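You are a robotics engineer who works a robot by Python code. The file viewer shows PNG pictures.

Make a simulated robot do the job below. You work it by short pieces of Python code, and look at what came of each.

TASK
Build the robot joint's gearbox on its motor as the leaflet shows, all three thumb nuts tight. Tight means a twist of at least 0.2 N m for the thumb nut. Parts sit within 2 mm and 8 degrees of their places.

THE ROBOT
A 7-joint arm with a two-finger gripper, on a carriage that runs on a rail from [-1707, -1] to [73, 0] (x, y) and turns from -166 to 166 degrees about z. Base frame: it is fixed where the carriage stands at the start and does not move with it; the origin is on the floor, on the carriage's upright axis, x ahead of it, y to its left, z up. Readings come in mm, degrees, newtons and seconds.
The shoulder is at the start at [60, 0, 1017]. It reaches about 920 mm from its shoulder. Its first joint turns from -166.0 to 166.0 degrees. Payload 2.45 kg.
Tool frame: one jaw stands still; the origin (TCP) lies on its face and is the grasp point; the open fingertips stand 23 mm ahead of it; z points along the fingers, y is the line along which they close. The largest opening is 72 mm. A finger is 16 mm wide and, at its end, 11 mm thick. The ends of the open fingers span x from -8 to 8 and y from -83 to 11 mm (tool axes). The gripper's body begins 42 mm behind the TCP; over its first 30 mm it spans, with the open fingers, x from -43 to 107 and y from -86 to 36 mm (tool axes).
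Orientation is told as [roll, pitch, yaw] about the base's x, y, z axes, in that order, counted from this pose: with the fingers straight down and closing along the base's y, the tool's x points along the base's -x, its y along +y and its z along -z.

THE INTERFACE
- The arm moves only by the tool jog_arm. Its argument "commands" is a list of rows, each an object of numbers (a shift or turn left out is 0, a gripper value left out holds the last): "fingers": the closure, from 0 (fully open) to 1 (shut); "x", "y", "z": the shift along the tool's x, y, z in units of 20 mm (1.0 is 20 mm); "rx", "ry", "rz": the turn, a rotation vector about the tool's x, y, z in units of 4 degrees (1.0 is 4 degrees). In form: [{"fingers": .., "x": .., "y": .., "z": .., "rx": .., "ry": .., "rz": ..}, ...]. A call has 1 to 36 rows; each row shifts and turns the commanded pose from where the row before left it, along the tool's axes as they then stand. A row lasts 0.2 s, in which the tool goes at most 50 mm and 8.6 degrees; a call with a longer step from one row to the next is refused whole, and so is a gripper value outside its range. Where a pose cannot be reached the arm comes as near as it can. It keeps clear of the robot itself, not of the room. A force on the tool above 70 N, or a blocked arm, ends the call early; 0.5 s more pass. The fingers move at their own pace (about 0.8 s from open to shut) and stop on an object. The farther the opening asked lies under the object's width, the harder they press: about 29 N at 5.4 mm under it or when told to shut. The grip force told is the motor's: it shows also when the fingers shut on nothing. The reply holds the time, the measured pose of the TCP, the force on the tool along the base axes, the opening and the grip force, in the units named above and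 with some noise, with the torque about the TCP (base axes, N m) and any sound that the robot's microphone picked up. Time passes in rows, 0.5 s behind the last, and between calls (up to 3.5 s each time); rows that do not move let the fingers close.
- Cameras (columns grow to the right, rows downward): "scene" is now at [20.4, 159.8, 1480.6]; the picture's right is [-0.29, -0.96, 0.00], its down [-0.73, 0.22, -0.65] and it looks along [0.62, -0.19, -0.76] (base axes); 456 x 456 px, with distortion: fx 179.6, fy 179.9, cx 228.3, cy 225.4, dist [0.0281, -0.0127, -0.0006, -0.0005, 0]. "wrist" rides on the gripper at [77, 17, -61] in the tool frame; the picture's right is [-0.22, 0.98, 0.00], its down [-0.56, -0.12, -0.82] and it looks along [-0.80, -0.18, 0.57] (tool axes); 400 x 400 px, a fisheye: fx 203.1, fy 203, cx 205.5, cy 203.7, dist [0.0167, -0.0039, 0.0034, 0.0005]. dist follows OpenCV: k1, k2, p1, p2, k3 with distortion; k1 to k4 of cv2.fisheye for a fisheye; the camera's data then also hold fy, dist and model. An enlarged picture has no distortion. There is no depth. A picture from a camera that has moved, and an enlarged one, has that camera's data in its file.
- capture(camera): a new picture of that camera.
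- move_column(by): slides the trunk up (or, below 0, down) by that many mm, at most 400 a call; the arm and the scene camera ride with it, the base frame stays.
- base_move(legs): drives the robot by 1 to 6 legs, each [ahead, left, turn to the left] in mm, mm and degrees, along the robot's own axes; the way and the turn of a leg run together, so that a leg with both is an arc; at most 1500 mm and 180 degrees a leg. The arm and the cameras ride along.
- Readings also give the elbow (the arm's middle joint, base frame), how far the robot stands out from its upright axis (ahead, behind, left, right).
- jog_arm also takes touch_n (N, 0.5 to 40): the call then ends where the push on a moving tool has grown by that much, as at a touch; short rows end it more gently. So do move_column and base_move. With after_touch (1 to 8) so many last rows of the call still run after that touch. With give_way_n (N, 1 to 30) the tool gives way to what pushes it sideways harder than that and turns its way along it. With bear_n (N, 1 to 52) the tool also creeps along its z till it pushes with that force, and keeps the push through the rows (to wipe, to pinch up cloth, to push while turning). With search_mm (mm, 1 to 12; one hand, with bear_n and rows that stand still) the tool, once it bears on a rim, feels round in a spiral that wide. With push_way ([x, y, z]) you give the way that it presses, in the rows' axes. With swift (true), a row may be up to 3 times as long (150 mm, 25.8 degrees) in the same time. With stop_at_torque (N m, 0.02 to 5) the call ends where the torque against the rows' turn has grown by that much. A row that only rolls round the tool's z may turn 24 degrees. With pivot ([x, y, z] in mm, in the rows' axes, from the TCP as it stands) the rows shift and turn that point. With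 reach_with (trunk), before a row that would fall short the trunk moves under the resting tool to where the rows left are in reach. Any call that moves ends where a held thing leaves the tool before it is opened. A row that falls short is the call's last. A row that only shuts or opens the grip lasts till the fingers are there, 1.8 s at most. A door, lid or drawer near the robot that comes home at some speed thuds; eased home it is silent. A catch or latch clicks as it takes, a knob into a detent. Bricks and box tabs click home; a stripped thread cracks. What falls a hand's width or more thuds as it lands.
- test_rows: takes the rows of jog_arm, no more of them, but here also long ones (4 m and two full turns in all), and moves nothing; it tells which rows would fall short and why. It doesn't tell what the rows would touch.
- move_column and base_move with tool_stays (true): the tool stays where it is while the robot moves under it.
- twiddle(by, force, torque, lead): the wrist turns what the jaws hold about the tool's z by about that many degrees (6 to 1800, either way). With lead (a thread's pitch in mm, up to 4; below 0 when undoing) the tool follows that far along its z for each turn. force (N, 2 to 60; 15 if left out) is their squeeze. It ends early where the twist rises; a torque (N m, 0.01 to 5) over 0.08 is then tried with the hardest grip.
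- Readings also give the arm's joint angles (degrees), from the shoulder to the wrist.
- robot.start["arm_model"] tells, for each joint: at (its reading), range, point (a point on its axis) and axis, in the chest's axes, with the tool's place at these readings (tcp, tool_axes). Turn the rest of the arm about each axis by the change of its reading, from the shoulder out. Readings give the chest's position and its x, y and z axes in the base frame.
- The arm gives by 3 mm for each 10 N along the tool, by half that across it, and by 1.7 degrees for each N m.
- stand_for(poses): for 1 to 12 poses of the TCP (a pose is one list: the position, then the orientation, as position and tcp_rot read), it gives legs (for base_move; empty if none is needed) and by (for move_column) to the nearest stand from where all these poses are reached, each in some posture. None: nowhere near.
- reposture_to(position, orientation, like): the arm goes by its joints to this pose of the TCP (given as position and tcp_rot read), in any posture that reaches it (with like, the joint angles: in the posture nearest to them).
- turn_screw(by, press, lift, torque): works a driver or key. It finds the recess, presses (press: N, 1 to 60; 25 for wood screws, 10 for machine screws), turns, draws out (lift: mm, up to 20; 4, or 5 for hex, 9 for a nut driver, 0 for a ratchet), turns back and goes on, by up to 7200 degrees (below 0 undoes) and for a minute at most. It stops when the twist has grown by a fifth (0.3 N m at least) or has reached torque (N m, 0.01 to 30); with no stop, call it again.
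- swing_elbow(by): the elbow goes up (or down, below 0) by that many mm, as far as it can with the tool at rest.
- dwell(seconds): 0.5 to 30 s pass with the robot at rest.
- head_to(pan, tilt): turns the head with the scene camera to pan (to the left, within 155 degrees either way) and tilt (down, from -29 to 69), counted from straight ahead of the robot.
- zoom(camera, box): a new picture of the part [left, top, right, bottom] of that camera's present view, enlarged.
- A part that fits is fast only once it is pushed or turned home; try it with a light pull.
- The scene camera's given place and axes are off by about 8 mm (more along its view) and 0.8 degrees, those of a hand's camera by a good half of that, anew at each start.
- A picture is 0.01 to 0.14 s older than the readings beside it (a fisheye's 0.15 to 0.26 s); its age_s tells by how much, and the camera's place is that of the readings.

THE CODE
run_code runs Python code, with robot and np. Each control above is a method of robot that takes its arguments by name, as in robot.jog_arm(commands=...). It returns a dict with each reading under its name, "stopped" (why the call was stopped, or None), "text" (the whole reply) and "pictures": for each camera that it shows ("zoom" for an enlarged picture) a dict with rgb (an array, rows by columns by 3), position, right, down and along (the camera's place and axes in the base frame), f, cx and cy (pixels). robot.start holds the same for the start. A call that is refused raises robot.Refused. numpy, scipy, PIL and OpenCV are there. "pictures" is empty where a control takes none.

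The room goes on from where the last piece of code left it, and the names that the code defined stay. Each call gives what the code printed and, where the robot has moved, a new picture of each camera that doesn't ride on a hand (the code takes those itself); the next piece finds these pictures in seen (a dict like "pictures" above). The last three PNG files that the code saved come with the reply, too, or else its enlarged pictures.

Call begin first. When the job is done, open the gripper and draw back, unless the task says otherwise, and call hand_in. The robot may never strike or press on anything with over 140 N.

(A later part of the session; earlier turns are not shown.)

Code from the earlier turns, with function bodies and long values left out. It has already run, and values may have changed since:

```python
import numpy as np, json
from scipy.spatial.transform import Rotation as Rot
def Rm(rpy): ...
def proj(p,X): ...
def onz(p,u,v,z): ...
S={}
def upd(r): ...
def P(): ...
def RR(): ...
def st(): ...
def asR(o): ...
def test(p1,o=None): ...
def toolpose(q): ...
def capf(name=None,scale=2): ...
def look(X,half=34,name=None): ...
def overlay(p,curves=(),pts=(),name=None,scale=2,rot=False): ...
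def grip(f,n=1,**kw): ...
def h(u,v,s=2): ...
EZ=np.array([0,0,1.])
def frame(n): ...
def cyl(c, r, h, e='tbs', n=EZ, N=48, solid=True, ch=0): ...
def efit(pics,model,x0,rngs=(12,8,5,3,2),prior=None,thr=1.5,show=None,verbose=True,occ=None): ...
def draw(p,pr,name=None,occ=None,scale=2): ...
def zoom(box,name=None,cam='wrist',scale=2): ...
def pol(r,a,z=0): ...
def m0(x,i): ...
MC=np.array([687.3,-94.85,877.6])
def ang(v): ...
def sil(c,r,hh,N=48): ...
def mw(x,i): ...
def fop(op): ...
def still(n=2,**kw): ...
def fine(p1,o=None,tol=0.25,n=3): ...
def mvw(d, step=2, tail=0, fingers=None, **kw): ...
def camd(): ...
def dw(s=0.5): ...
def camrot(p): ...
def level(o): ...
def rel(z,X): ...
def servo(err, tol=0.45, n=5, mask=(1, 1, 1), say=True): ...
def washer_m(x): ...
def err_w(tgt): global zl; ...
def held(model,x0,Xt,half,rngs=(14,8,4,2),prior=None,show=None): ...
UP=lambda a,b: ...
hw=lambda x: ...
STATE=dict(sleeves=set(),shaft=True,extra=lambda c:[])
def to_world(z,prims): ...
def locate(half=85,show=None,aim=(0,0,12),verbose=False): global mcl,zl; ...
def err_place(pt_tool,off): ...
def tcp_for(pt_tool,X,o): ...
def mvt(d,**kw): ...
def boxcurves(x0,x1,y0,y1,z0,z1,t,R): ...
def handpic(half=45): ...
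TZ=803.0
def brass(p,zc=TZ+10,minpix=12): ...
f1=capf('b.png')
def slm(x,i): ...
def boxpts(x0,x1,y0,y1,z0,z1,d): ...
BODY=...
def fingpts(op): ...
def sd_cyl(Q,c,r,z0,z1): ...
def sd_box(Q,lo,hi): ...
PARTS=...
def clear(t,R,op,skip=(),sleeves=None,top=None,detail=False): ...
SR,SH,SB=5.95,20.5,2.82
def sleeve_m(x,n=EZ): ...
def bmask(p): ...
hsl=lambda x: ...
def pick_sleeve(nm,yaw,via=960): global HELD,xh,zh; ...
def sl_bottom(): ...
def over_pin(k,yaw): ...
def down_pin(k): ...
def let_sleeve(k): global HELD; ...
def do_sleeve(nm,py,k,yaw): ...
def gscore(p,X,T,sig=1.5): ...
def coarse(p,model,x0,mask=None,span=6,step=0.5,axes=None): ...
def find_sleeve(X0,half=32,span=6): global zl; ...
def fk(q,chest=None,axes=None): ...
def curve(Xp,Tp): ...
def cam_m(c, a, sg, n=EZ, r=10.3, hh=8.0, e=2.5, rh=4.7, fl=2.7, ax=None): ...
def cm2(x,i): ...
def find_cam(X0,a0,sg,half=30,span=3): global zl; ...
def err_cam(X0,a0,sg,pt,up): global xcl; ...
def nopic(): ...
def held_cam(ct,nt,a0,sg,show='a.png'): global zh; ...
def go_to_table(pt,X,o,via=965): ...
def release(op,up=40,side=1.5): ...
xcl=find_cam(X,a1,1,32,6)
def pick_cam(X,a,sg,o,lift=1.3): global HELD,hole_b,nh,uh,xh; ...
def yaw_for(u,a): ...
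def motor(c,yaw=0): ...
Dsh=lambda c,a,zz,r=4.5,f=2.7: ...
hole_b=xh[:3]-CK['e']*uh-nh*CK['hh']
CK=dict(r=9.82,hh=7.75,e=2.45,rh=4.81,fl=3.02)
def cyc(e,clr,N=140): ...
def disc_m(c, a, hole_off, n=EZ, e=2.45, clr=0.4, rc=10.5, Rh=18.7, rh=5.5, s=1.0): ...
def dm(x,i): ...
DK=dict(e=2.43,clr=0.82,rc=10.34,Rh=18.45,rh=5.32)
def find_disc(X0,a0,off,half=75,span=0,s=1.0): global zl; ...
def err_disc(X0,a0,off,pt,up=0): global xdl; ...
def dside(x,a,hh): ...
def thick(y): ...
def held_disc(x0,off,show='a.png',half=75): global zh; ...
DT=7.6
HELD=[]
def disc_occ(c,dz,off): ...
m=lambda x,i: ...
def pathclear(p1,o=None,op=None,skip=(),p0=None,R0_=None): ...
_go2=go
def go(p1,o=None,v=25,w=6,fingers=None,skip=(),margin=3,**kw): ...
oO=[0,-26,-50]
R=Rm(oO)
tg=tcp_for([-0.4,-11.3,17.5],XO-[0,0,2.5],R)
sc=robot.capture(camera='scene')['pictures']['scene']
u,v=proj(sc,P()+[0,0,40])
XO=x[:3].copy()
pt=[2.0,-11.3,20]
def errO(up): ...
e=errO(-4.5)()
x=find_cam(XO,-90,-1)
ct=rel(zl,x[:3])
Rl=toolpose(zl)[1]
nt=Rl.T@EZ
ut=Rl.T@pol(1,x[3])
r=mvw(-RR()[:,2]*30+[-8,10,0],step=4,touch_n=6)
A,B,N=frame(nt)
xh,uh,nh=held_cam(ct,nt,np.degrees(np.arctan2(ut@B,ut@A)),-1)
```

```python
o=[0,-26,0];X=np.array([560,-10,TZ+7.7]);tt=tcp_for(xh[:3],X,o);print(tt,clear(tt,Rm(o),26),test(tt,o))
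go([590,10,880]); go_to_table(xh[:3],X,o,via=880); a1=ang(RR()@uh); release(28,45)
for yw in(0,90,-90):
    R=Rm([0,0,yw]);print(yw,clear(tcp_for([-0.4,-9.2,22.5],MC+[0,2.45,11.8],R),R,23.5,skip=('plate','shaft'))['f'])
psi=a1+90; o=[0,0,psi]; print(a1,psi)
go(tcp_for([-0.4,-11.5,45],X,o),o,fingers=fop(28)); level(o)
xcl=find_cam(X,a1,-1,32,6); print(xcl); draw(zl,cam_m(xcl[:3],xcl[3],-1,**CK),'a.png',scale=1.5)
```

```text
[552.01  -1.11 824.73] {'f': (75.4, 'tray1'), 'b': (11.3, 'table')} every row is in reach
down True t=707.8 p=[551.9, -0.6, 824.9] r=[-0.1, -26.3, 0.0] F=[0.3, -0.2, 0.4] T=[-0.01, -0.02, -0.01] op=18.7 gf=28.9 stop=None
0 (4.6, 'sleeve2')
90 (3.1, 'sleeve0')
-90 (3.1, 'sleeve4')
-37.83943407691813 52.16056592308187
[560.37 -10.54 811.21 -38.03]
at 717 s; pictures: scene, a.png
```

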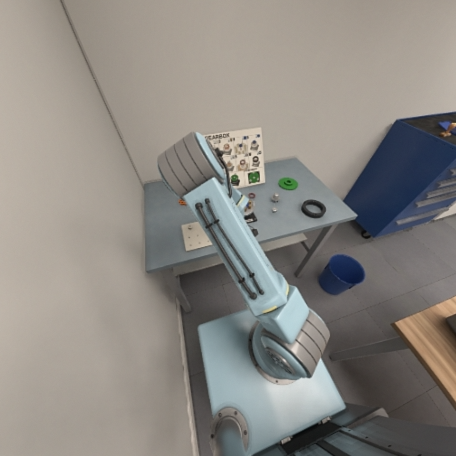

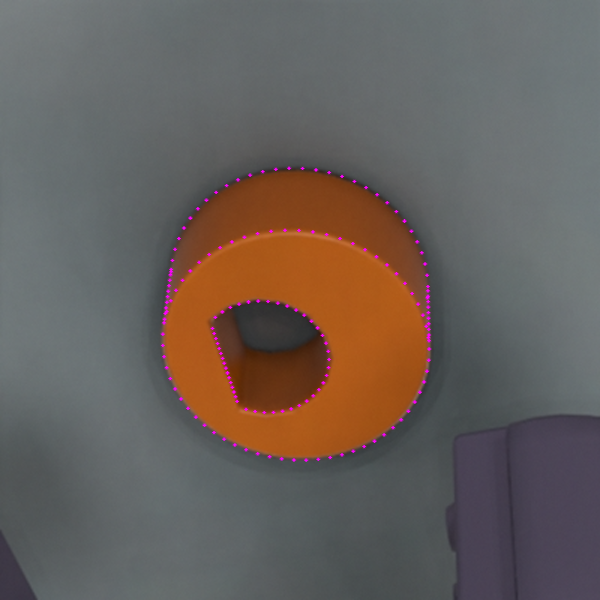

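```python
def pick_cam(X,a,sg,o,lift=1.3):
    global xh,uh,nh,HELD,hole_b
    go(tcp_for([-0.4,-11.3,24],X,o),o); level(o)
    servo(err_cam(X,a,sg,[-0.4,-11.3,24],0),tol=0.6,n=3)
    r=mvw([0,0,-15],step=1,touch_n=3); dw(); print(bool(r['stopped']),st())
    e=err_cam(X,a,sg,[-0.4,-10.2,12.8],0)(); print('at touch',e); mvw([np.clip(e[0],-2,2),np.clip(e[1],-2,2),lift]); dw()
    x=find_cam(X,a,sg);ct=rel(zl,x[:3]);ut=toolpose(zl)[1].T@pol(1,x[3]);grip(1,2);print(st());mvw([0,0,25],step=5);dw()
    ct[1]=-S['opening']/2+0.4;A,B,N=frame([0,0,-1.])
    xh,uh,nh=held_cam(ct,np.array([0,0,-1.]),np.degrees(np.arctan2(ut@B,ut@A)),sg); print(ct,uh,nh)
    hole_b=xh[:3]-sg*CK['e']*uh-nh*CK['hh']; HELD=[cyl(xh[:3],10,8,'',n=nh)]
pick_cam(xcl[:3].copy(),xcl[3],-1,o,lift=1.5)
yw=yaw_for(uh,-89.5); o=[0,0,yw]; print(yw,hole_b)
go([560,-10,975]); go(tcp_for(hole_b,MC+[0,0,66],o),o); go(tcp_for(hole_b,MC+[0,0,38],o),o); level(o)
servo(err_place(hole_b,[0,0,36]),tol=0.6,n=2); draw(zl,motor(mcl),'b.png',occ=to_world(zl,HELD))
z=look(MC+[0,0,22],30); overlay(z,[Dsh(mcl,-89.7,11.8),Dsh(mcl,-89.7,24.9)],name='c.png');
```

```text
err [ 0.29 -0.05  0.13]
True t=725.0 p=[549.9, -4.0, 823.2] r=[0.1, 0.1, 52.2] F=[0.6, 0.4, 0.5] T=[-0.04, -0.02, 0.0] op=27.7 gf=0.2 stop=None
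at touch [ 1.3  -0.48  0.57]
t=726.9 p=[551.9, -4.0, 824.9] r=[0.1, 0.1, 52.2] F=[0.1, -0.9, -0.7] T=[0.02, 0.0, -0.01] op=18.3 gf=29.2 stop=None
fit [-0.96, -8.82, 13.82, -90.8, -1.45, 0.63] sd [0.1, 0.04, 0.12, 0.68, 0.16, 0.26] n [112] med 0.31
[-0.48 -8.75 13.8 ] [ 0.01 -1.   -0.01] [-0.03  0.01 -1.  ]
1.2815237346889887 [ -0.73 -11.35  21.54]
  err [-0.76  0.75 -3.29]
  err [ 0.25 -0.49  0.62]
at 740 s; pictures: scene, a.png, b.png, c.png
```

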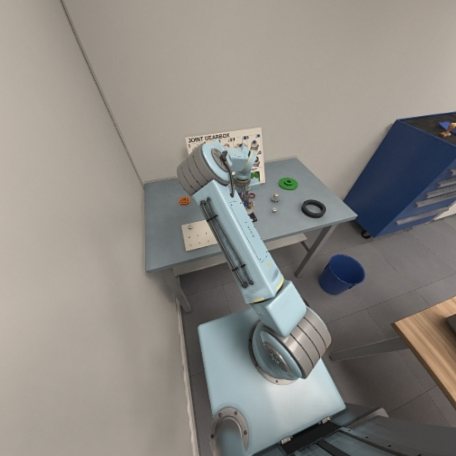

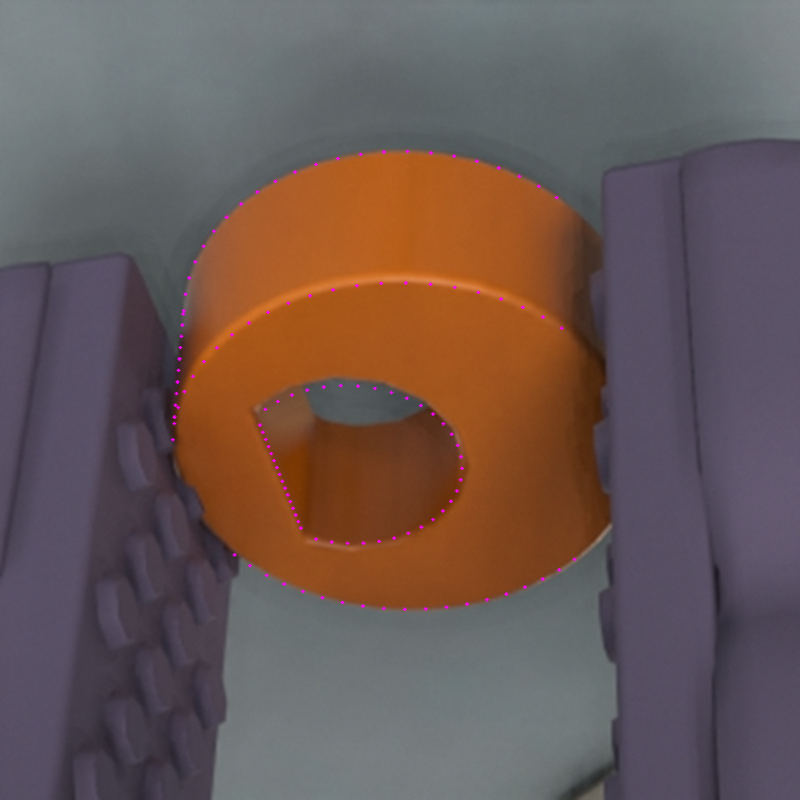

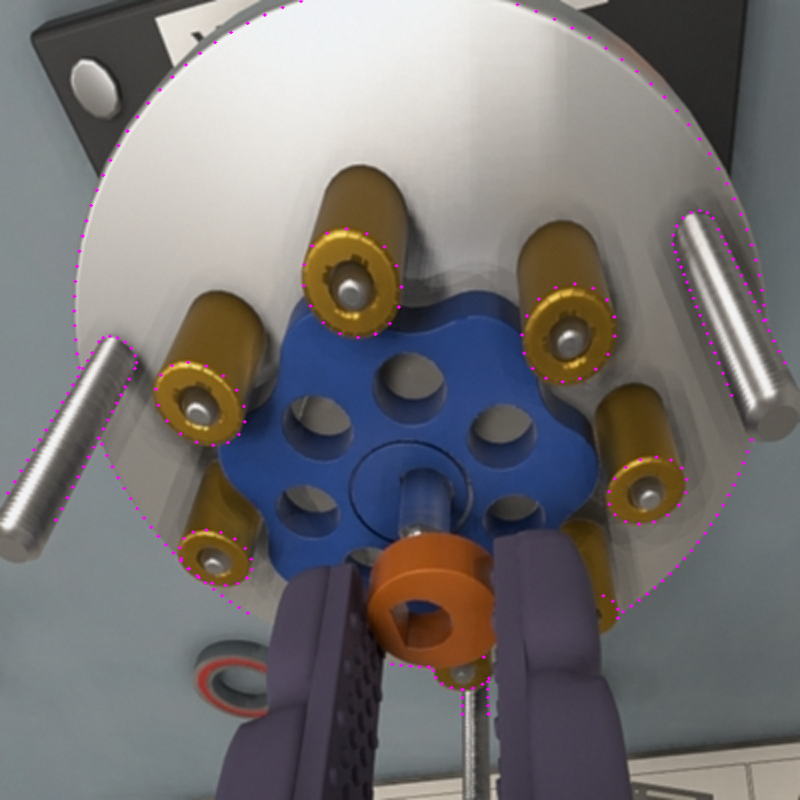

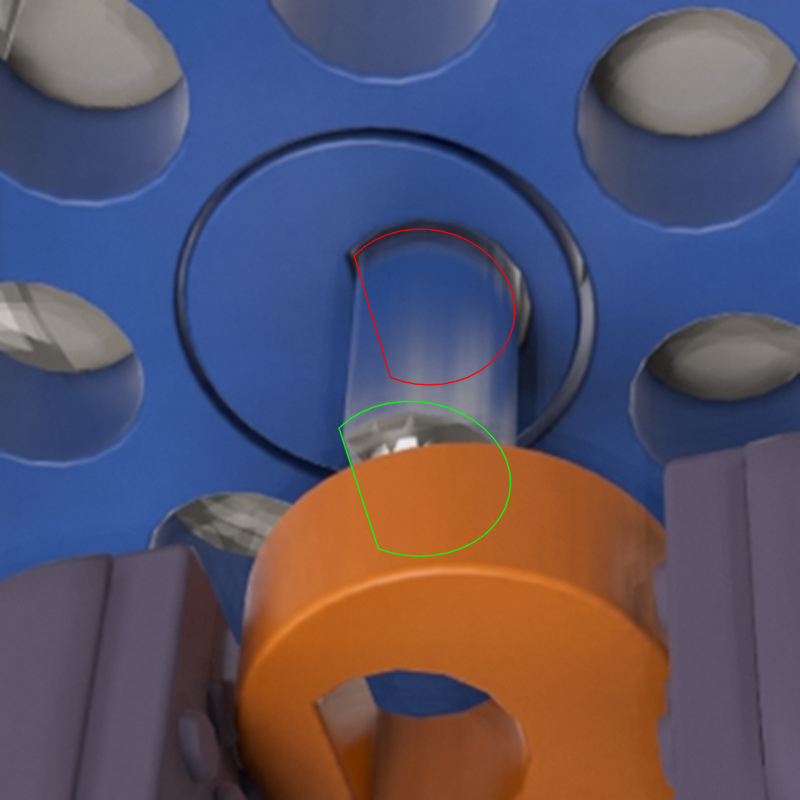

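```python
print(S['elbow'],S['stands out'],S['joint angles'])
hole_b=np.array([-0.65,-11.3,21.6])
mvw([0,0,-7.5],step=2,touch_n=4); dw()
servo(err_place(hole_b,[0,0.1,28.0]),tol=0.35,n=4)
r=mvw([0,0,-20],step=1,touch_n=5); dw(); e=err_place(hole_b,[0,0,11.8])(); print(bool(r['stopped']),e,st())
z=look(MC+[0,0,20],45,'a.png')
```

```text
[453.3, 103.8, 1245.1] [675.0, 1987.0, 225.0, 218.0] [-23.4, 53.2, -55.0, 90.6, -111.7, -73.1, 154.6]
  err [ 0.53 -0.47  0.09]
  err [-0.2   0.82 -0.05]
  err [-0.46 -0.22  0.06]
  err [ 0.56 -0.46  0.06]
  err [ 0.52 -0.47  0.1 ]
True [ 0.25 -0.34 -0.5 ] t=749.7 p=[687.3, -81.8, 913.1] r=[-0.1, -0.2, 1.5] F=[-0.7, -0.8, 0.8] T=[-0.01, 0.01, 0.01] op=18.3 gf=28.9 stop=None
at 750 s; pictures: scene, a.png
```

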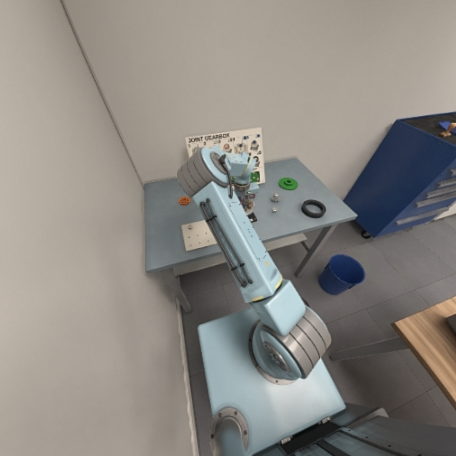

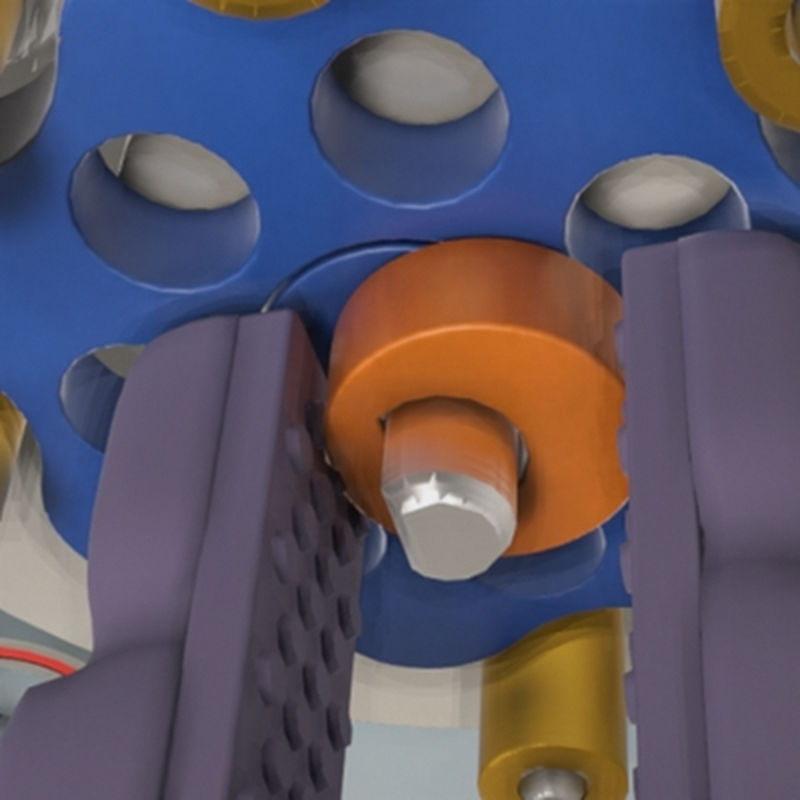

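```python
grip(fop(23),2); mvt([0,1.0,0]); r=mvw([0,0,55],step=4); dw(); HELD=[]
locate(verbose=True); z=look(MC+[0,0,16],50)
x=efit([z],lambda x:cam_m(np.r_[x[:2],mcl[2]+19.5],x[2],-1,**CK),np.r_[mcl[:2]+[0,2.45],-90],rngs=(8,5,3,2),prior=[2,2,10],occ=[q for q in motor(mcl) if q['r']<9],show='a.png'); print(x[:2]-mcl[:2])
go([580,-60,1100],[0,0,0])
r=upd(robot.reposture_to(position=[580,-60,1100],orientation=[0,0,0],like=[14,20,5,100,-20,65,-22])); dw(); print(st(),S['joint angles'],r['stopped'])
```

```text
fit [686.7, -94.58, 878.22, 0.13] sd [0.03, 0.04, 0.12, 0.07] n [334] med 0.31
fit [686.81, -92.19, -93.83] sd [0.03, 0.04, 1.44] n [133] med 0.44
[0.11 2.38]
t=765.5 p=[579.5, -60.5, 1100.0] r=[-0.2, 0.1, 0.1] F=[0.3, 0.7, 0.2] T=[-0.01, -0.01, 0.0] op=22.4 gf=0.1 stop=None [8.3, 16.1, 1.0, 101.7, -20.9, 73.4, -27.8] None
at 765 s; pictures: scene, a.png
```

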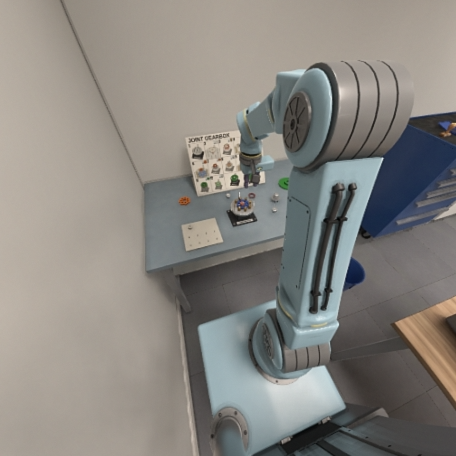

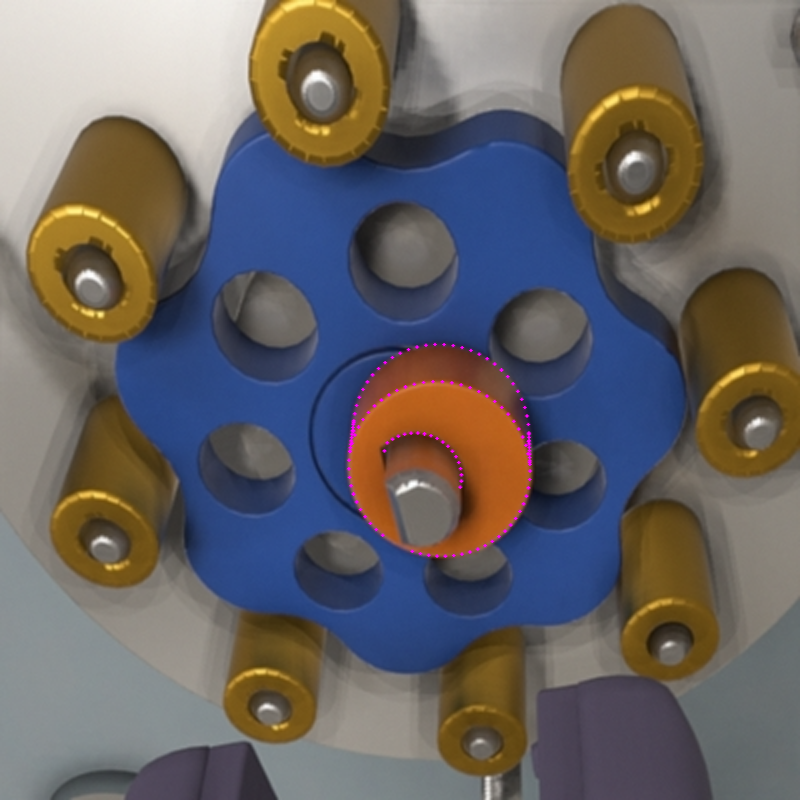

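```python
STATE['extra']=lambda c:disc_occ(c,11.8,np.array([0.1,-2.3,0]))+[cyl(c+[0.1,2.4,19.5],9.82,7.75,'')]
XD=np.array([886.5,170,810.3]); o=[0,-20,29.5]; R=Rm(o)
Q,_=cyc(2.43,.82,1400); b=np.radians(12.86); W=Q@np.array([[np.cos(b),np.sin(b)],[-np.sin(b),np.cos(b)]]); print(W[W[:,0].argmax()],W[W[:,0].argmin()])
t=tcp_for([-4,-32.5,20],XD+[0,0,22],o); print(t,test(t,o),clear(t-[0,0,26],R,70,skip=('odisc',)))
go([t[0]-40,t[1],960],o,fingers=fop(70)); go(t,o); level(o); print(st(),S['joint angles'])
x=find_disc(XD,3.8,180/7,span=5); print(x); draw(zl,disc_m(x[:3],x[3],180/7,**DK),'a.png');
```

```text
[31.05 -4.93] [-31.05  -4.93]
[861.27 193.07 849.73] every row is in reach {'f': (13.7, 'leaflet'), 'b': (21.2, 'tray2')}
t=778.5 p=[860.1, 191.3, 848.9] r=[0.2, -20.3, 29.6] F=[-0.3, -0.4, -0.4] T=[-0.01, -0.01, -0.04] op=70.5 gf=0.0 stop=None [-8.6, 68.4, 12.4, 49.8, -20.6, 50.2, -26.9]
[885.25 168.79 810.33   5.67]
at 778 s; pictures: scene, a.png
```

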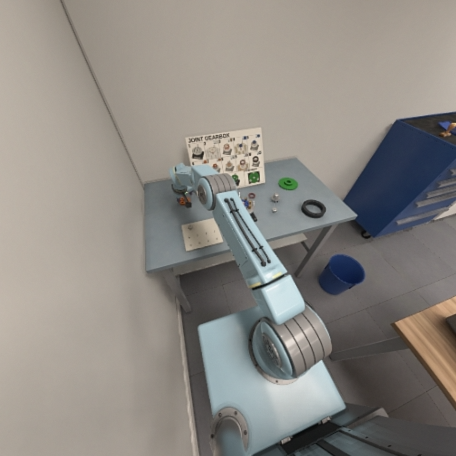

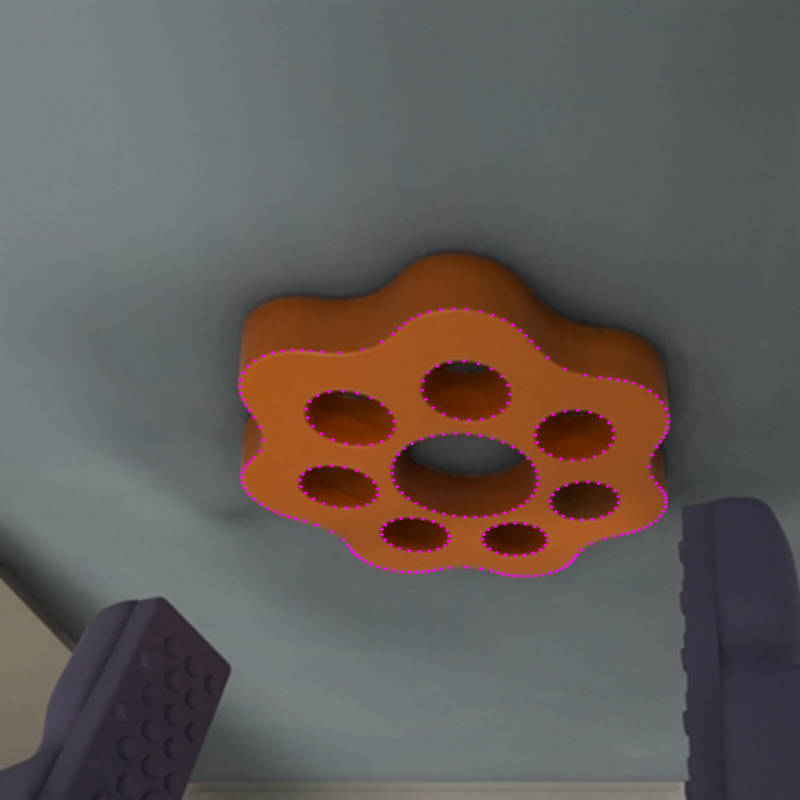

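```python
XD=x[:3].copy(); aD=x[3]; o=[0,-20,aD+25.71]; HO=180/7
go(tcp_for([-3.5,-32.2,20],XD+[0,0,7],o),o,skip=('odisc',)); level(o)
servo(err_disc(XD,aD,HO,[-3.5,-32.2,20],5),tol=0.6,n=3)
r=mvw([0,0,-13],step=1,touch_n=3); dw(); print(bool(r['stopped']),st())
e=err_disc(XD,aD,HO,[-3.5,-31.2,20],-4.5)(); print(e); mvw([np.clip(e[0],-2,2),np.clip(e[1],-2,2),0.7]); dw()
x=find_disc(XD,aD,HO); ct=rel(zl,x[:3]); Rl=toolpose(zl)[1]; nt=Rl.T@EZ; ut=Rl.T@pol(1,x[3])
grip(fop(54),3); print(st()); mvw([-4,0,15],step=3); dw()
A,B,N=frame(nt)
xh,uh,nh=held_disc(np.r_[ct+[0,.8,0],np.degrees(np.arctan2(ut@B,ut@A)),np.degrees(np.arctan(nt[0]/-nt[2])),0],HO); print(ct,RR()@nh,ang(RR()@uh),st())
```

```text
err [-0.18  1.55 -1.8 ]
  err [-0.25 -0.18  0.13]
True t=787.4 p=[860.6, 192.1, 823.9] r=[-0.1, -19.8, 31.6] F=[0.3, 1.2, 0.4] T=[-0.03, -0.02, -0.02] op=70.5 gf=0.2 stop=None
[ 0.24 -0.9  -1.07]
t=789.3 p=[860.8, 191.6, 824.8] r=[-0.1, -19.8, 31.6] F=[0.3, -0.5, 0.0] T=[-0.02, 0.05, 0.0] op=61.5 gf=28.9 stop=None
fit [-4.35, -30.09, 16.91, -25.82, -20.0, -0.12] sd [0.13, 0.08, 0.14, 0.12, 0.08, 0.08] n [303] med 0.2
[ -5.03 -31.82  16.99] [0. 0. 1.] 5.783075662717356 t=791.5 p=[857.6, 192.3, 840.5] r=[0.0, -19.8, 31.6] F=[-0.7, 0.9, -0.2] T=[0.0, 0.01, -0.01] op=61.5 gf=28.8 stop=None
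at 791 s; pictures: scene, a.png
```

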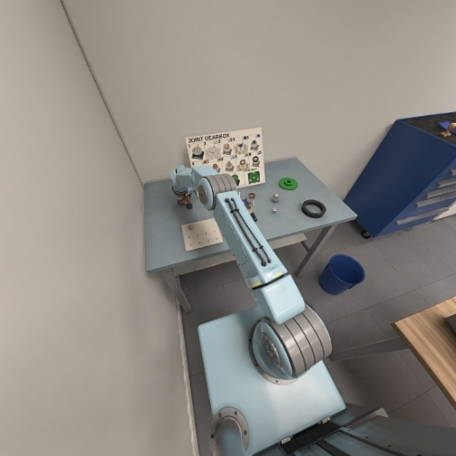

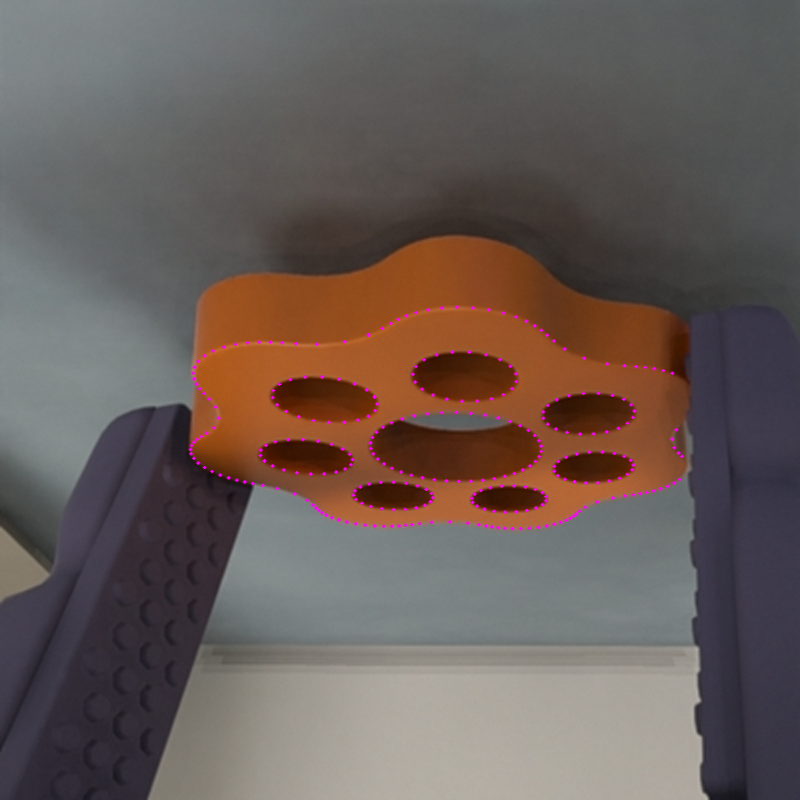

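```python
PARTS.pop('odisc')
X=np.array([795,115,TZ+7.5]); tt=tcp_for(xh[:3],X,o); print(clear(tt,Rm(o),70))
go_to_table(xh[:3],X,o,via=850); aD=ang(RR()@uh); release(70,40)
yw=aD+180/7*3-90; o=[0,0,yw]; print(yw)
go(tcp_for([-0.4,-33,34],X,o),o,fingers=fop(69)); level(o)
x=find_disc(X,aD,HO,span=4); XD=x[:3].copy(); aD=x[3]; print(x); o=[0,0,aD+180/7*3-90]; level(o)
servo(err_disc(XD,aD,HO,[-0.4,-33,25]),tol=0.6,n=3)
r=mvw([0,0,-8],step=1,touch_n=3); dw(); print(bool(r['stopped']))
servo(err_disc(XD,aD,HO,[-0.4,-31.6,16.9]),tol=0.5,n=3); ct=rel(zl,xdl[:3]); print(ct)
grip(fop(52),3); print(st()); mvw([0,0,25],step=4); dw()
xh,uh,nh=held_disc(np.r_[ct+[0,0.8,0],-90,0,0],HO); print(uh,nh,st())
```

```text
{'f': (37.1, 'tray2'), 'b': (7.8, 'tray1')}
down True t=801.3 p=[770.7, 135.3, 824.5] r=[-0.1, -20.0, 31.0] F=[-0.5, 0.1, 0.4] T=[0.01, -0.05, 0.0] op=61.5 gf=28.7 stop=None
-7.708100139073252
[795.9  112.9  810.65   5.21]
  err [ 0.31 -1.9  -8.68]
  err [-0.22  0.27  0.34]
False
  err [-0.23 -1.16  0.73]
  err [ 0.15 -0.18 -0.37]
[ -0.57 -31.76  17.27]
t=819.5 p=[799.1, 145.4, 827.6] r=[0.3, -0.3, -7.8] F=[0.8, -0.1, -0.2] T=[-0.02, 0.02, -0.03] op=59.2 gf=28.6 stop=None
fit [-0.49, -30.72, 17.14, -89.76, -0.46, 0.06] sd [0.11, 0.07, 0.13, 0.11, 0.14, 0.12] n [293] med 0.29
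[-0. -1. -0.] [-0.01  0.   -1.  ] t=821.7 p=[800.2, 145.0, 853.4] r=[0.3, -0.3, -7.8] F=[-1.1, -0.3, -0.2] T=[-0.02, -0.03, 0.0] op=59.2 gf=28.2 stop=None
at 822 s; pictures: scene, a.png
```

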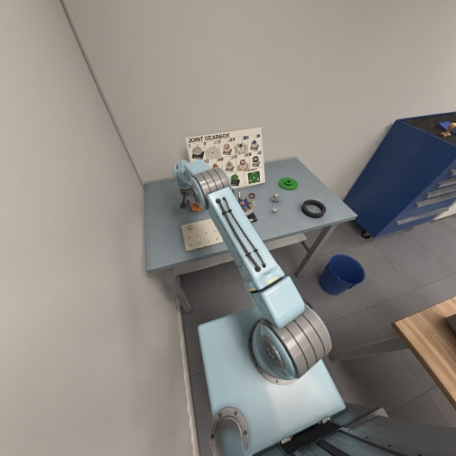

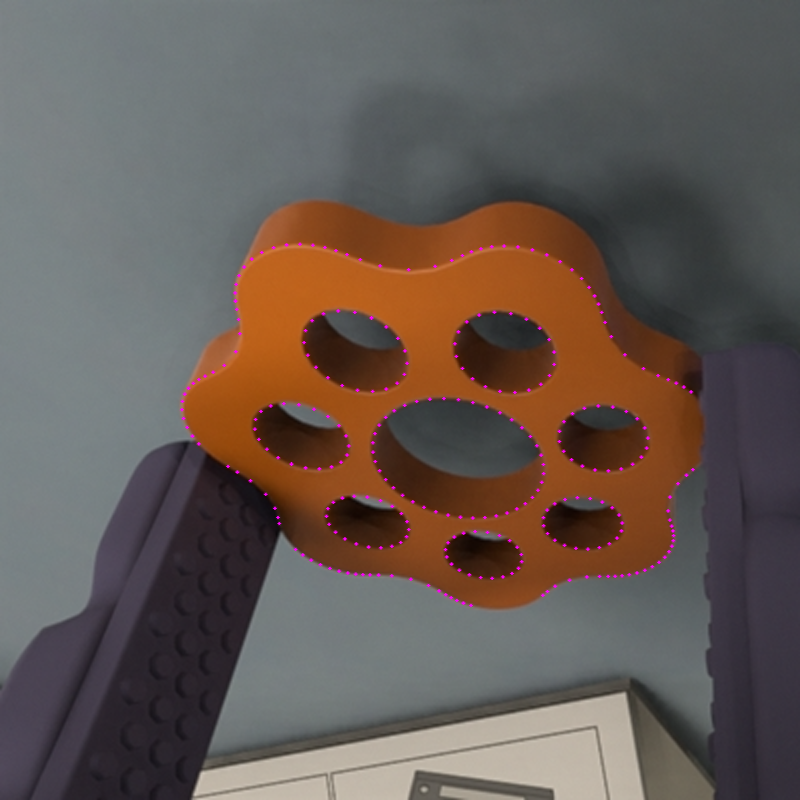

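```python
db=xh[:3]-nh*DT; HELD=[cyl(xh[:3],32,DT,'',n=nh)]
yw=yaw_for(uh,90+3*360/7); o=[0,0,yw]; off=np.array([0.1,2.4,0]); R=Rm(o)
print(yw,[clear(tcp_for(db,MC+off+[0,0,zz],R),R,64,skip=('plate','shaft'))['f'] for zz in(25,20,18)])
go([780,145,980]); go(tcp_for(db,MC+off+[0,0,70],o),o); go(tcp_for(db,MC+off+[0,0,33],o),o); level(o)
servo(err_place(db,off+[0,0,29]),tol=0.5,n=2)
r=mvw([0,0,-5.5],step=1,touch_n=4); dw(); print(r['stopped'])
servo(err_place(db,off+[0,0,23]),tol=0.4,n=4); _,x=locate(verbose=True); print(ang(toolpose(zl)[1]@uh)-x[3],st())
r=mvw([0,0,-7],step=1,touch_n=3); dw(); e=err_place(db,off)(); print(bool(r['stopped']),e,st())
z=look(MC+[0,0,20],80,'a.png')
```

```text
-25.955127830673746 [(4.0, 'stud2'), (1.5, 'stud2'), (-0.2, 'pin5')]
  err [ 0.66  1.16 -4.65]
  err [0.49 0.22 0.64]
  err [-0.6   0.56 -0.31]
None
  err [-0.74 -0.24 -1.49]
  err [ 0.1  -0.37 -0.13]
fit [687.55, -94.74, 877.61, -0.04] sd [0.03, 0.05, 0.12, 0.05] n [180] med 0.33
-115.57832327172083 t=837.2 p=[701.4, -64.1, 925.6] r=[0.1, 0.0, -25.8] F=[0.4, 0.0, -1.1] T=[-0.01, 0.03, -0.03] op=59.2 gf=28.6 stop=None
True [ -0.02  -0.32 -21.23] t=839.1 p=[702.0, -63.1, 923.6] r=[0.1, 0.0, -25.8] F=[0.1, 0.1, -0.1] T=[0.0, -0.01, 0.0] op=59.2 gf=28.9 stop=None
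at 839 s; pictures: scene, a.png
```

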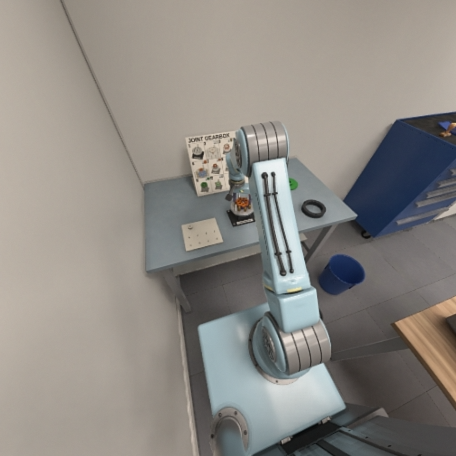

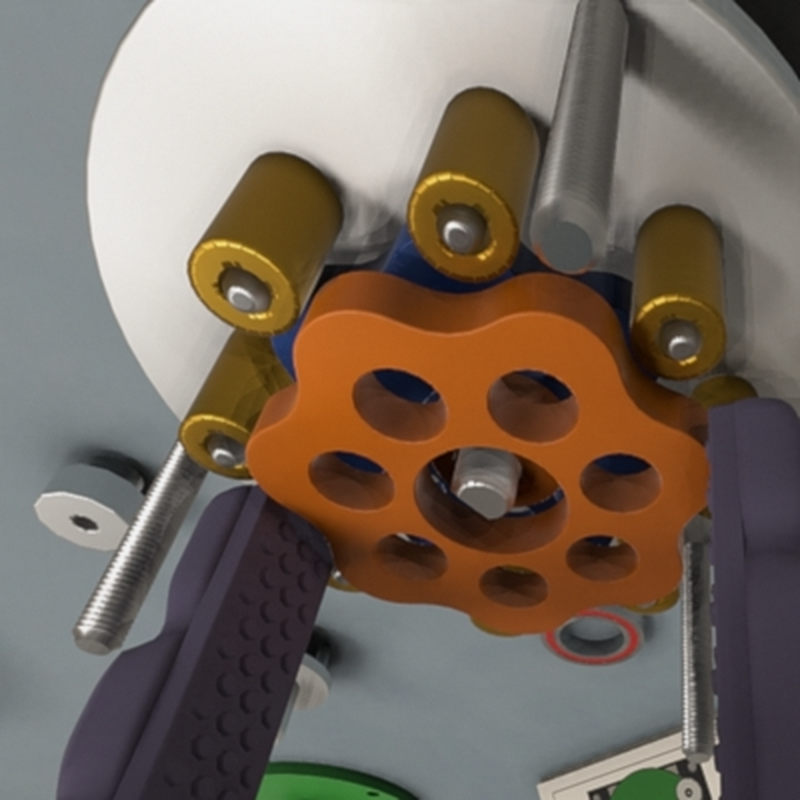

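```python
xh,uh,nh=held_disc(xh,HO,show=None); db=xh[:3]-nh*DT
z,x=locate(verbose=True); t,R=toolpose(z); print('disc',t+R@db-x[:3],ang(R@uh)-x[3],R@nh)
zz=look(MC+[-15,0,20],70); occ=to_world(zz,HELD)+[q for q in motor(mcl) if q['r']<4]
for k in(2,3,4,5):
    y=efit([zz],lambda y:[cyl(np.r_[y[:2],mcl[2]+SH],SR,SH,'t',N=48)],(mcl+pol(36,45*k))[:2],rngs=(6,3,2),prior=[1,1],occ=occ,verbose=False); print(k,y-(mcl+pol(36,45*k))[:2])
mvw([0,-0.6,0]); dw(); print(err_place(db,off)(),st())
r=mvw([0,0,-5],step=1,touch_n=3); dw(); e=err_place(db,off)(); print(bool(r['stopped']),e,st())
z=look(MC+[0,0,20],80,'a.png')
```

```text
fit [-0.37, -30.66, 16.96, -89.78, -0.52, -0.02] sd [0.08, 0.06, 0.09, 0.11, 0.12, 0.12] n [287] med 0.27
fit [687.72, -94.62, 877.47, -0.11] sd [0.03, 0.05, 0.11, 0.05] n [172] med 0.34
disc [ 0.04  2.85 21.41] -115.55190670539433 [ 0.01 -0.    1.  ]
2 [ 0.1  -0.38]
3 [ 0.66 -0.44]
4 [-0.08 -0.8 ]
5 [-0.26 -0.82]
[  0.44   0.62 -21.01] t=840.0 p=[701.3, -63.6, 923.5] r=[0.1, 0.0, -25.8] F=[0.7, -0.1, -0.5] T=[0.03, -0.01, 0.01] op=59.2 gf=28.3 stop=None
True [  0.42   0.49 -19.64] t=841.9 p=[700.7, -65.7, 922.2] r=[0.1, 0.0, -25.8] F=[0.0, -1.1, -0.1] T=[0.01, -0.03, 0.0] op=59.2 gf=28.5 stop=None
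at 842 s; pictures: scene, a.png
```

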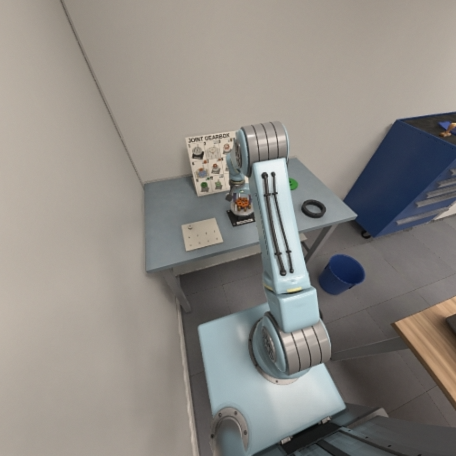

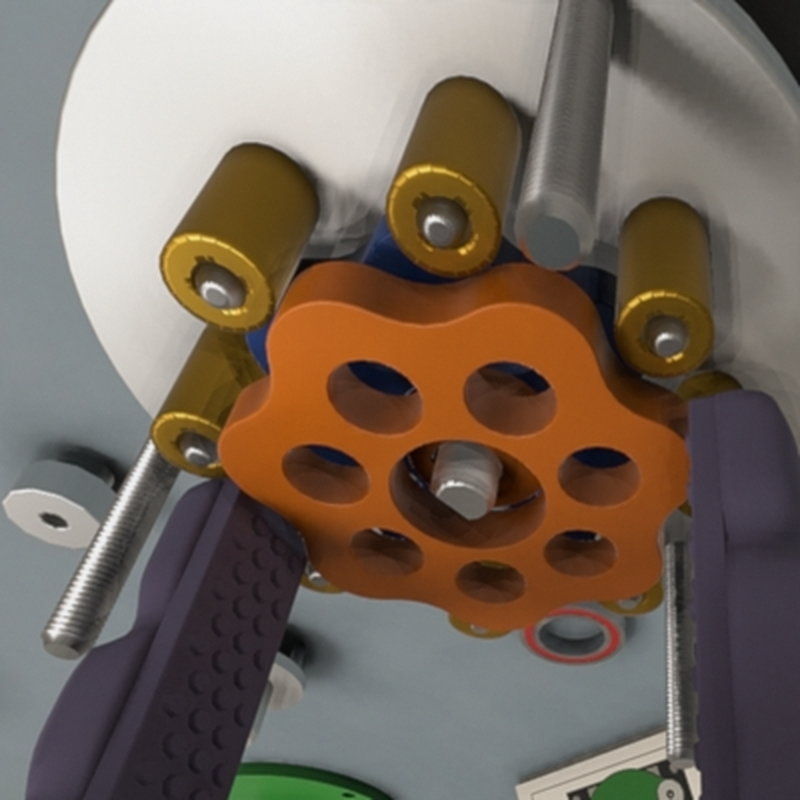

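```python
mvw([0.4,0.45,0]); dw(); print(err_place(db,off)(),st())
r=mvw([0,0,-4],step=1,touch_n=3); dw(); e=err_place(db,off)(); print(bool(r['stopped']),e,st())
z=look(MC+[0,0,20],80,'a.png')
```

```text
[  0.41   0.5  -19.64] t=842.6 p=[700.7, -65.7, 922.2] r=[0.1, 0.0, -25.8] F=[0.1, 0.3, -0.3] T=[-0.01, -0.02, -0.01] op=59.2 gf=28.7 stop=None
True [  0.18   0.41 -17.11] t=844.6 p=[700.7, -63.4, 920.0] r=[0.0, 0.0, -25.8] F=[0.3, -1.1, 0.4] T=[-0.02, 0.01, 0.01] op=59.2 gf=28.4 stop=None
at 845 s; pictures: scene, a.png
```

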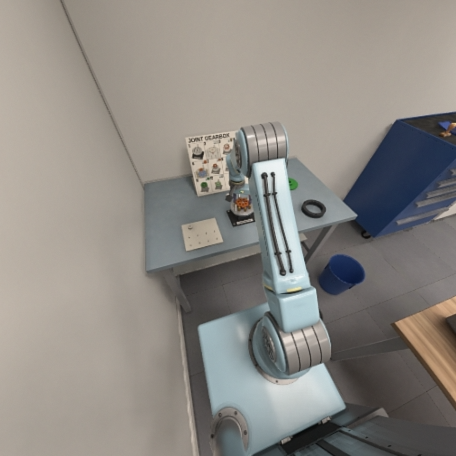

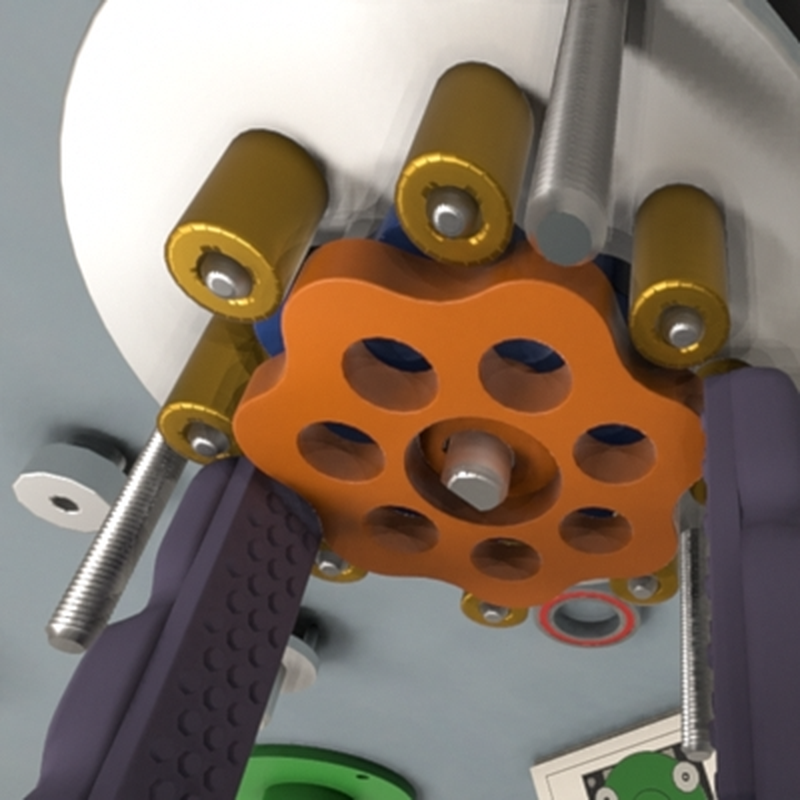

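```python
r=grip(fop(63),3); print(st())
mvt([0,1.0,0]); r=mvw([0,0,45],step=3,touch_n=6); dw(); HELD=[]; print(r['stopped'])
STATE['extra']=lambda c:disc_occ(c,11.8,np.array([0.1,-2.3,0]))+disc_occ(c,19.5,np.array([0.1,2.3,0]))
locate(verbose=True); z=look(MC+[0,0,15],62)
m=lambda x:disc_m(x[:3],x[3],HO,n=[x[4]/57.3,x[5]/57.3,1],**DK)
occ=[q for q in motor(mcl) if q['r']<9]
xod=efit([z],m,np.r_[mcl+off+[0,0,19.4],90,0,0],rngs=(10,6,3,2),prior=[3,3,3,10,5,5],occ=occ,show='a.png'); print(xod[:3]-mcl)
go([690,-200,985],[0,0,0],fingers=fop(40)); go([700,-270,930],[0,0,0]); H1=capf('b.png'); h1=look([753,-319,825],40,'c.png')
```

```text
t=845.4 p=[700.7, -63.5, 920.0] r=[0.0, 0.0, -25.8] F=[-0.1, 0.2, 0.3] T=[-0.03, 0.01, 0.03] op=62.7 gf=0.1 stop=None
None
fit [688.48, -94.5, 878.32, -0.08] sd [0.03, 0.05, 0.12, 0.05] n [350] med 0.32
fit [688.18, -92.54, 898.0, 89.47, 0.47, -0.18] sd [0.06, 0.08, 0.15, 0.1, 0.17, 0.17] n [316] med 0.24
[-0.3   1.96 19.68]
at 856 s; pictures: scene, a.png, b.png, c.png
```

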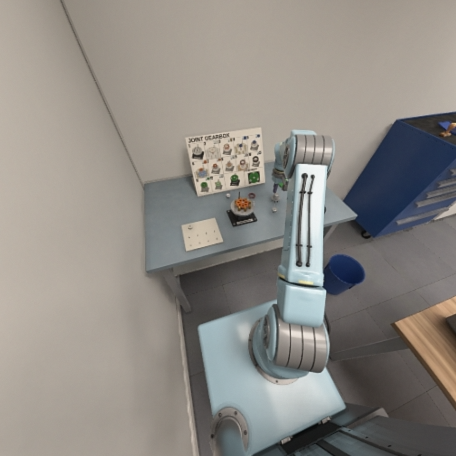

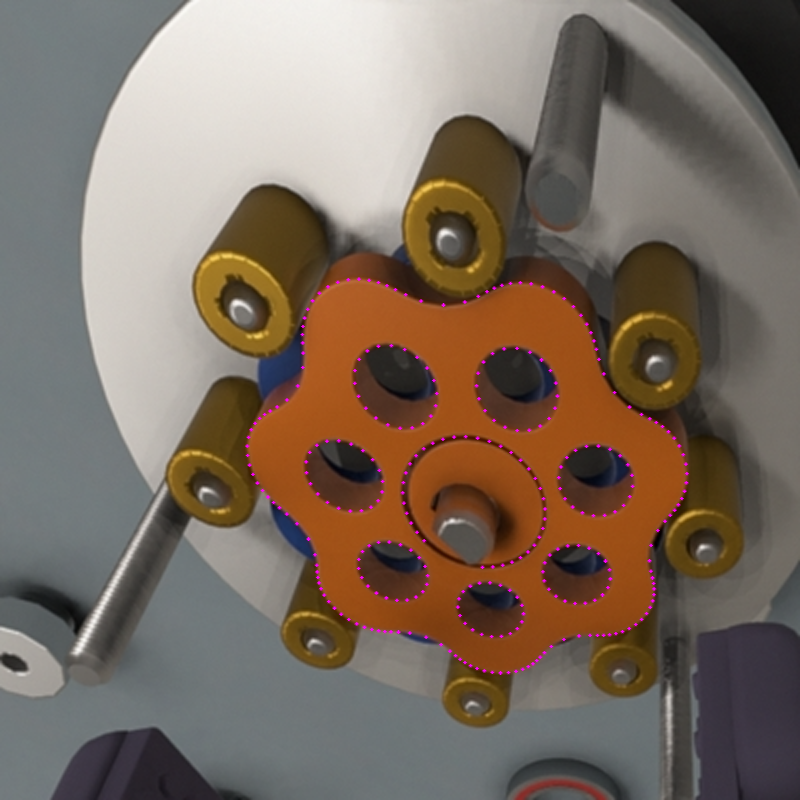

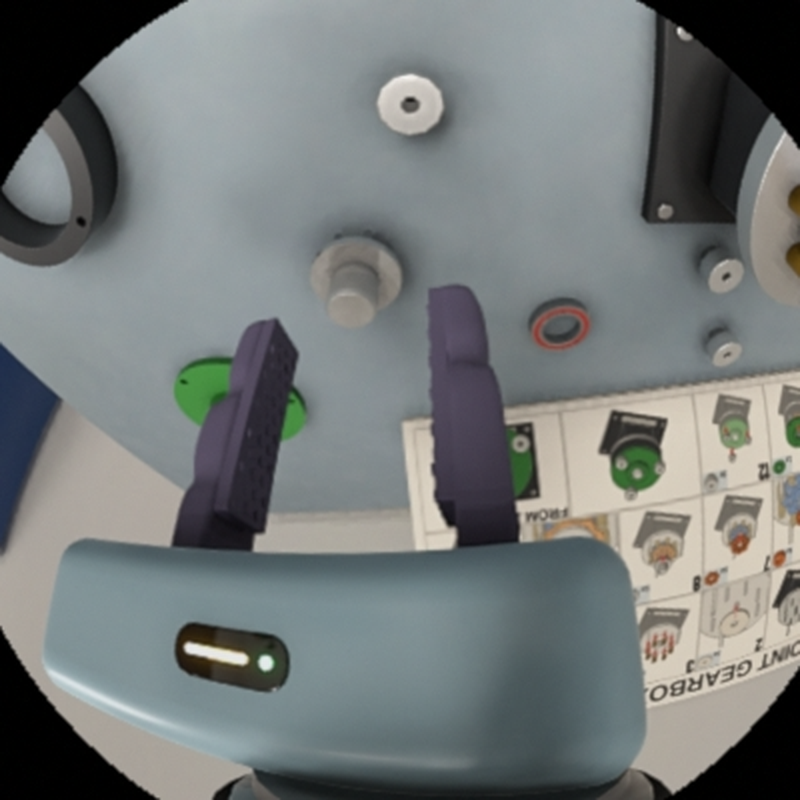

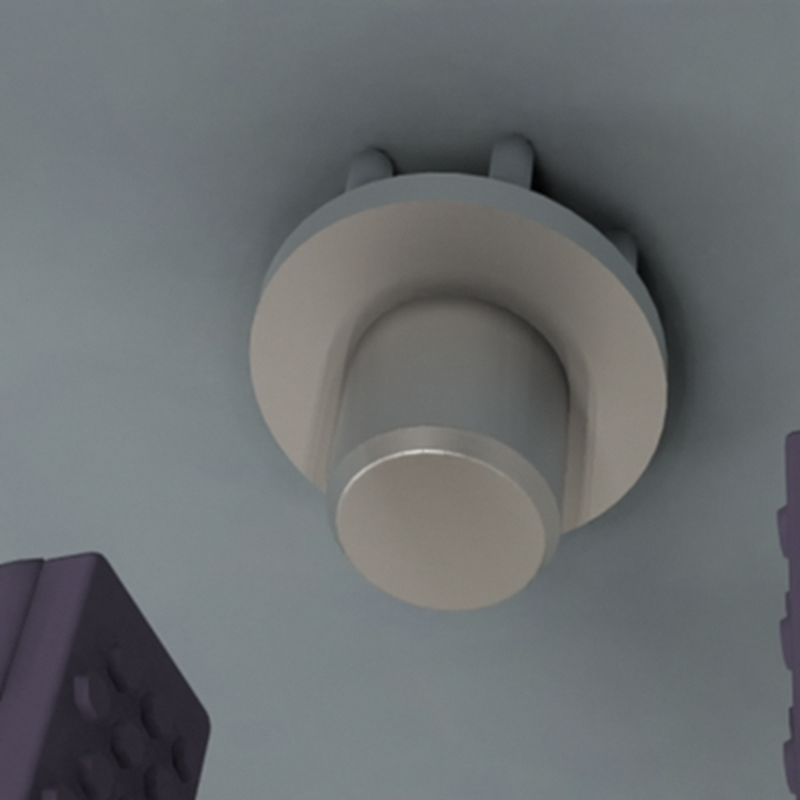

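```python
Xh=onz(h1,*h(440,528),TZ+45); print(Xh, onz(H1,*h(410,104),TZ+18), onz(H1,*h(561,326),TZ+7), onz(H1,*h(726,274),TZ+18), onz(H1,*h(726,352),TZ+18))
go([715,-305,872],[0,-20,-15],fingers=fop(60)); h2=look(Xh-[0,0,25],42,'a.png')
go([735,-340,890],[0,-10,20]); go([745,-350,875],[0,-15,50]); h3=look(Xh-[0,0,25],48,'b.png'); print(st())
```

```text
[ 746.5  -313.62  848.  ] [ 667.42 -268.9   821.  ] [ 813.56 -204.2   810.  ] [ 770.59 -103.33  821.  ] [843.61 -73.21 821.  ]
t=864.6 p=[745.8, -351.0, 877.6] r=[-0.2, -14.8, 50.1] F=[-0.1, 0.4, -0.1] T=[0.03, 0.03, -0.01] op=59.5 gf=0.0 stop=None
at 865 s; pictures: scene, a.png, b.png
```

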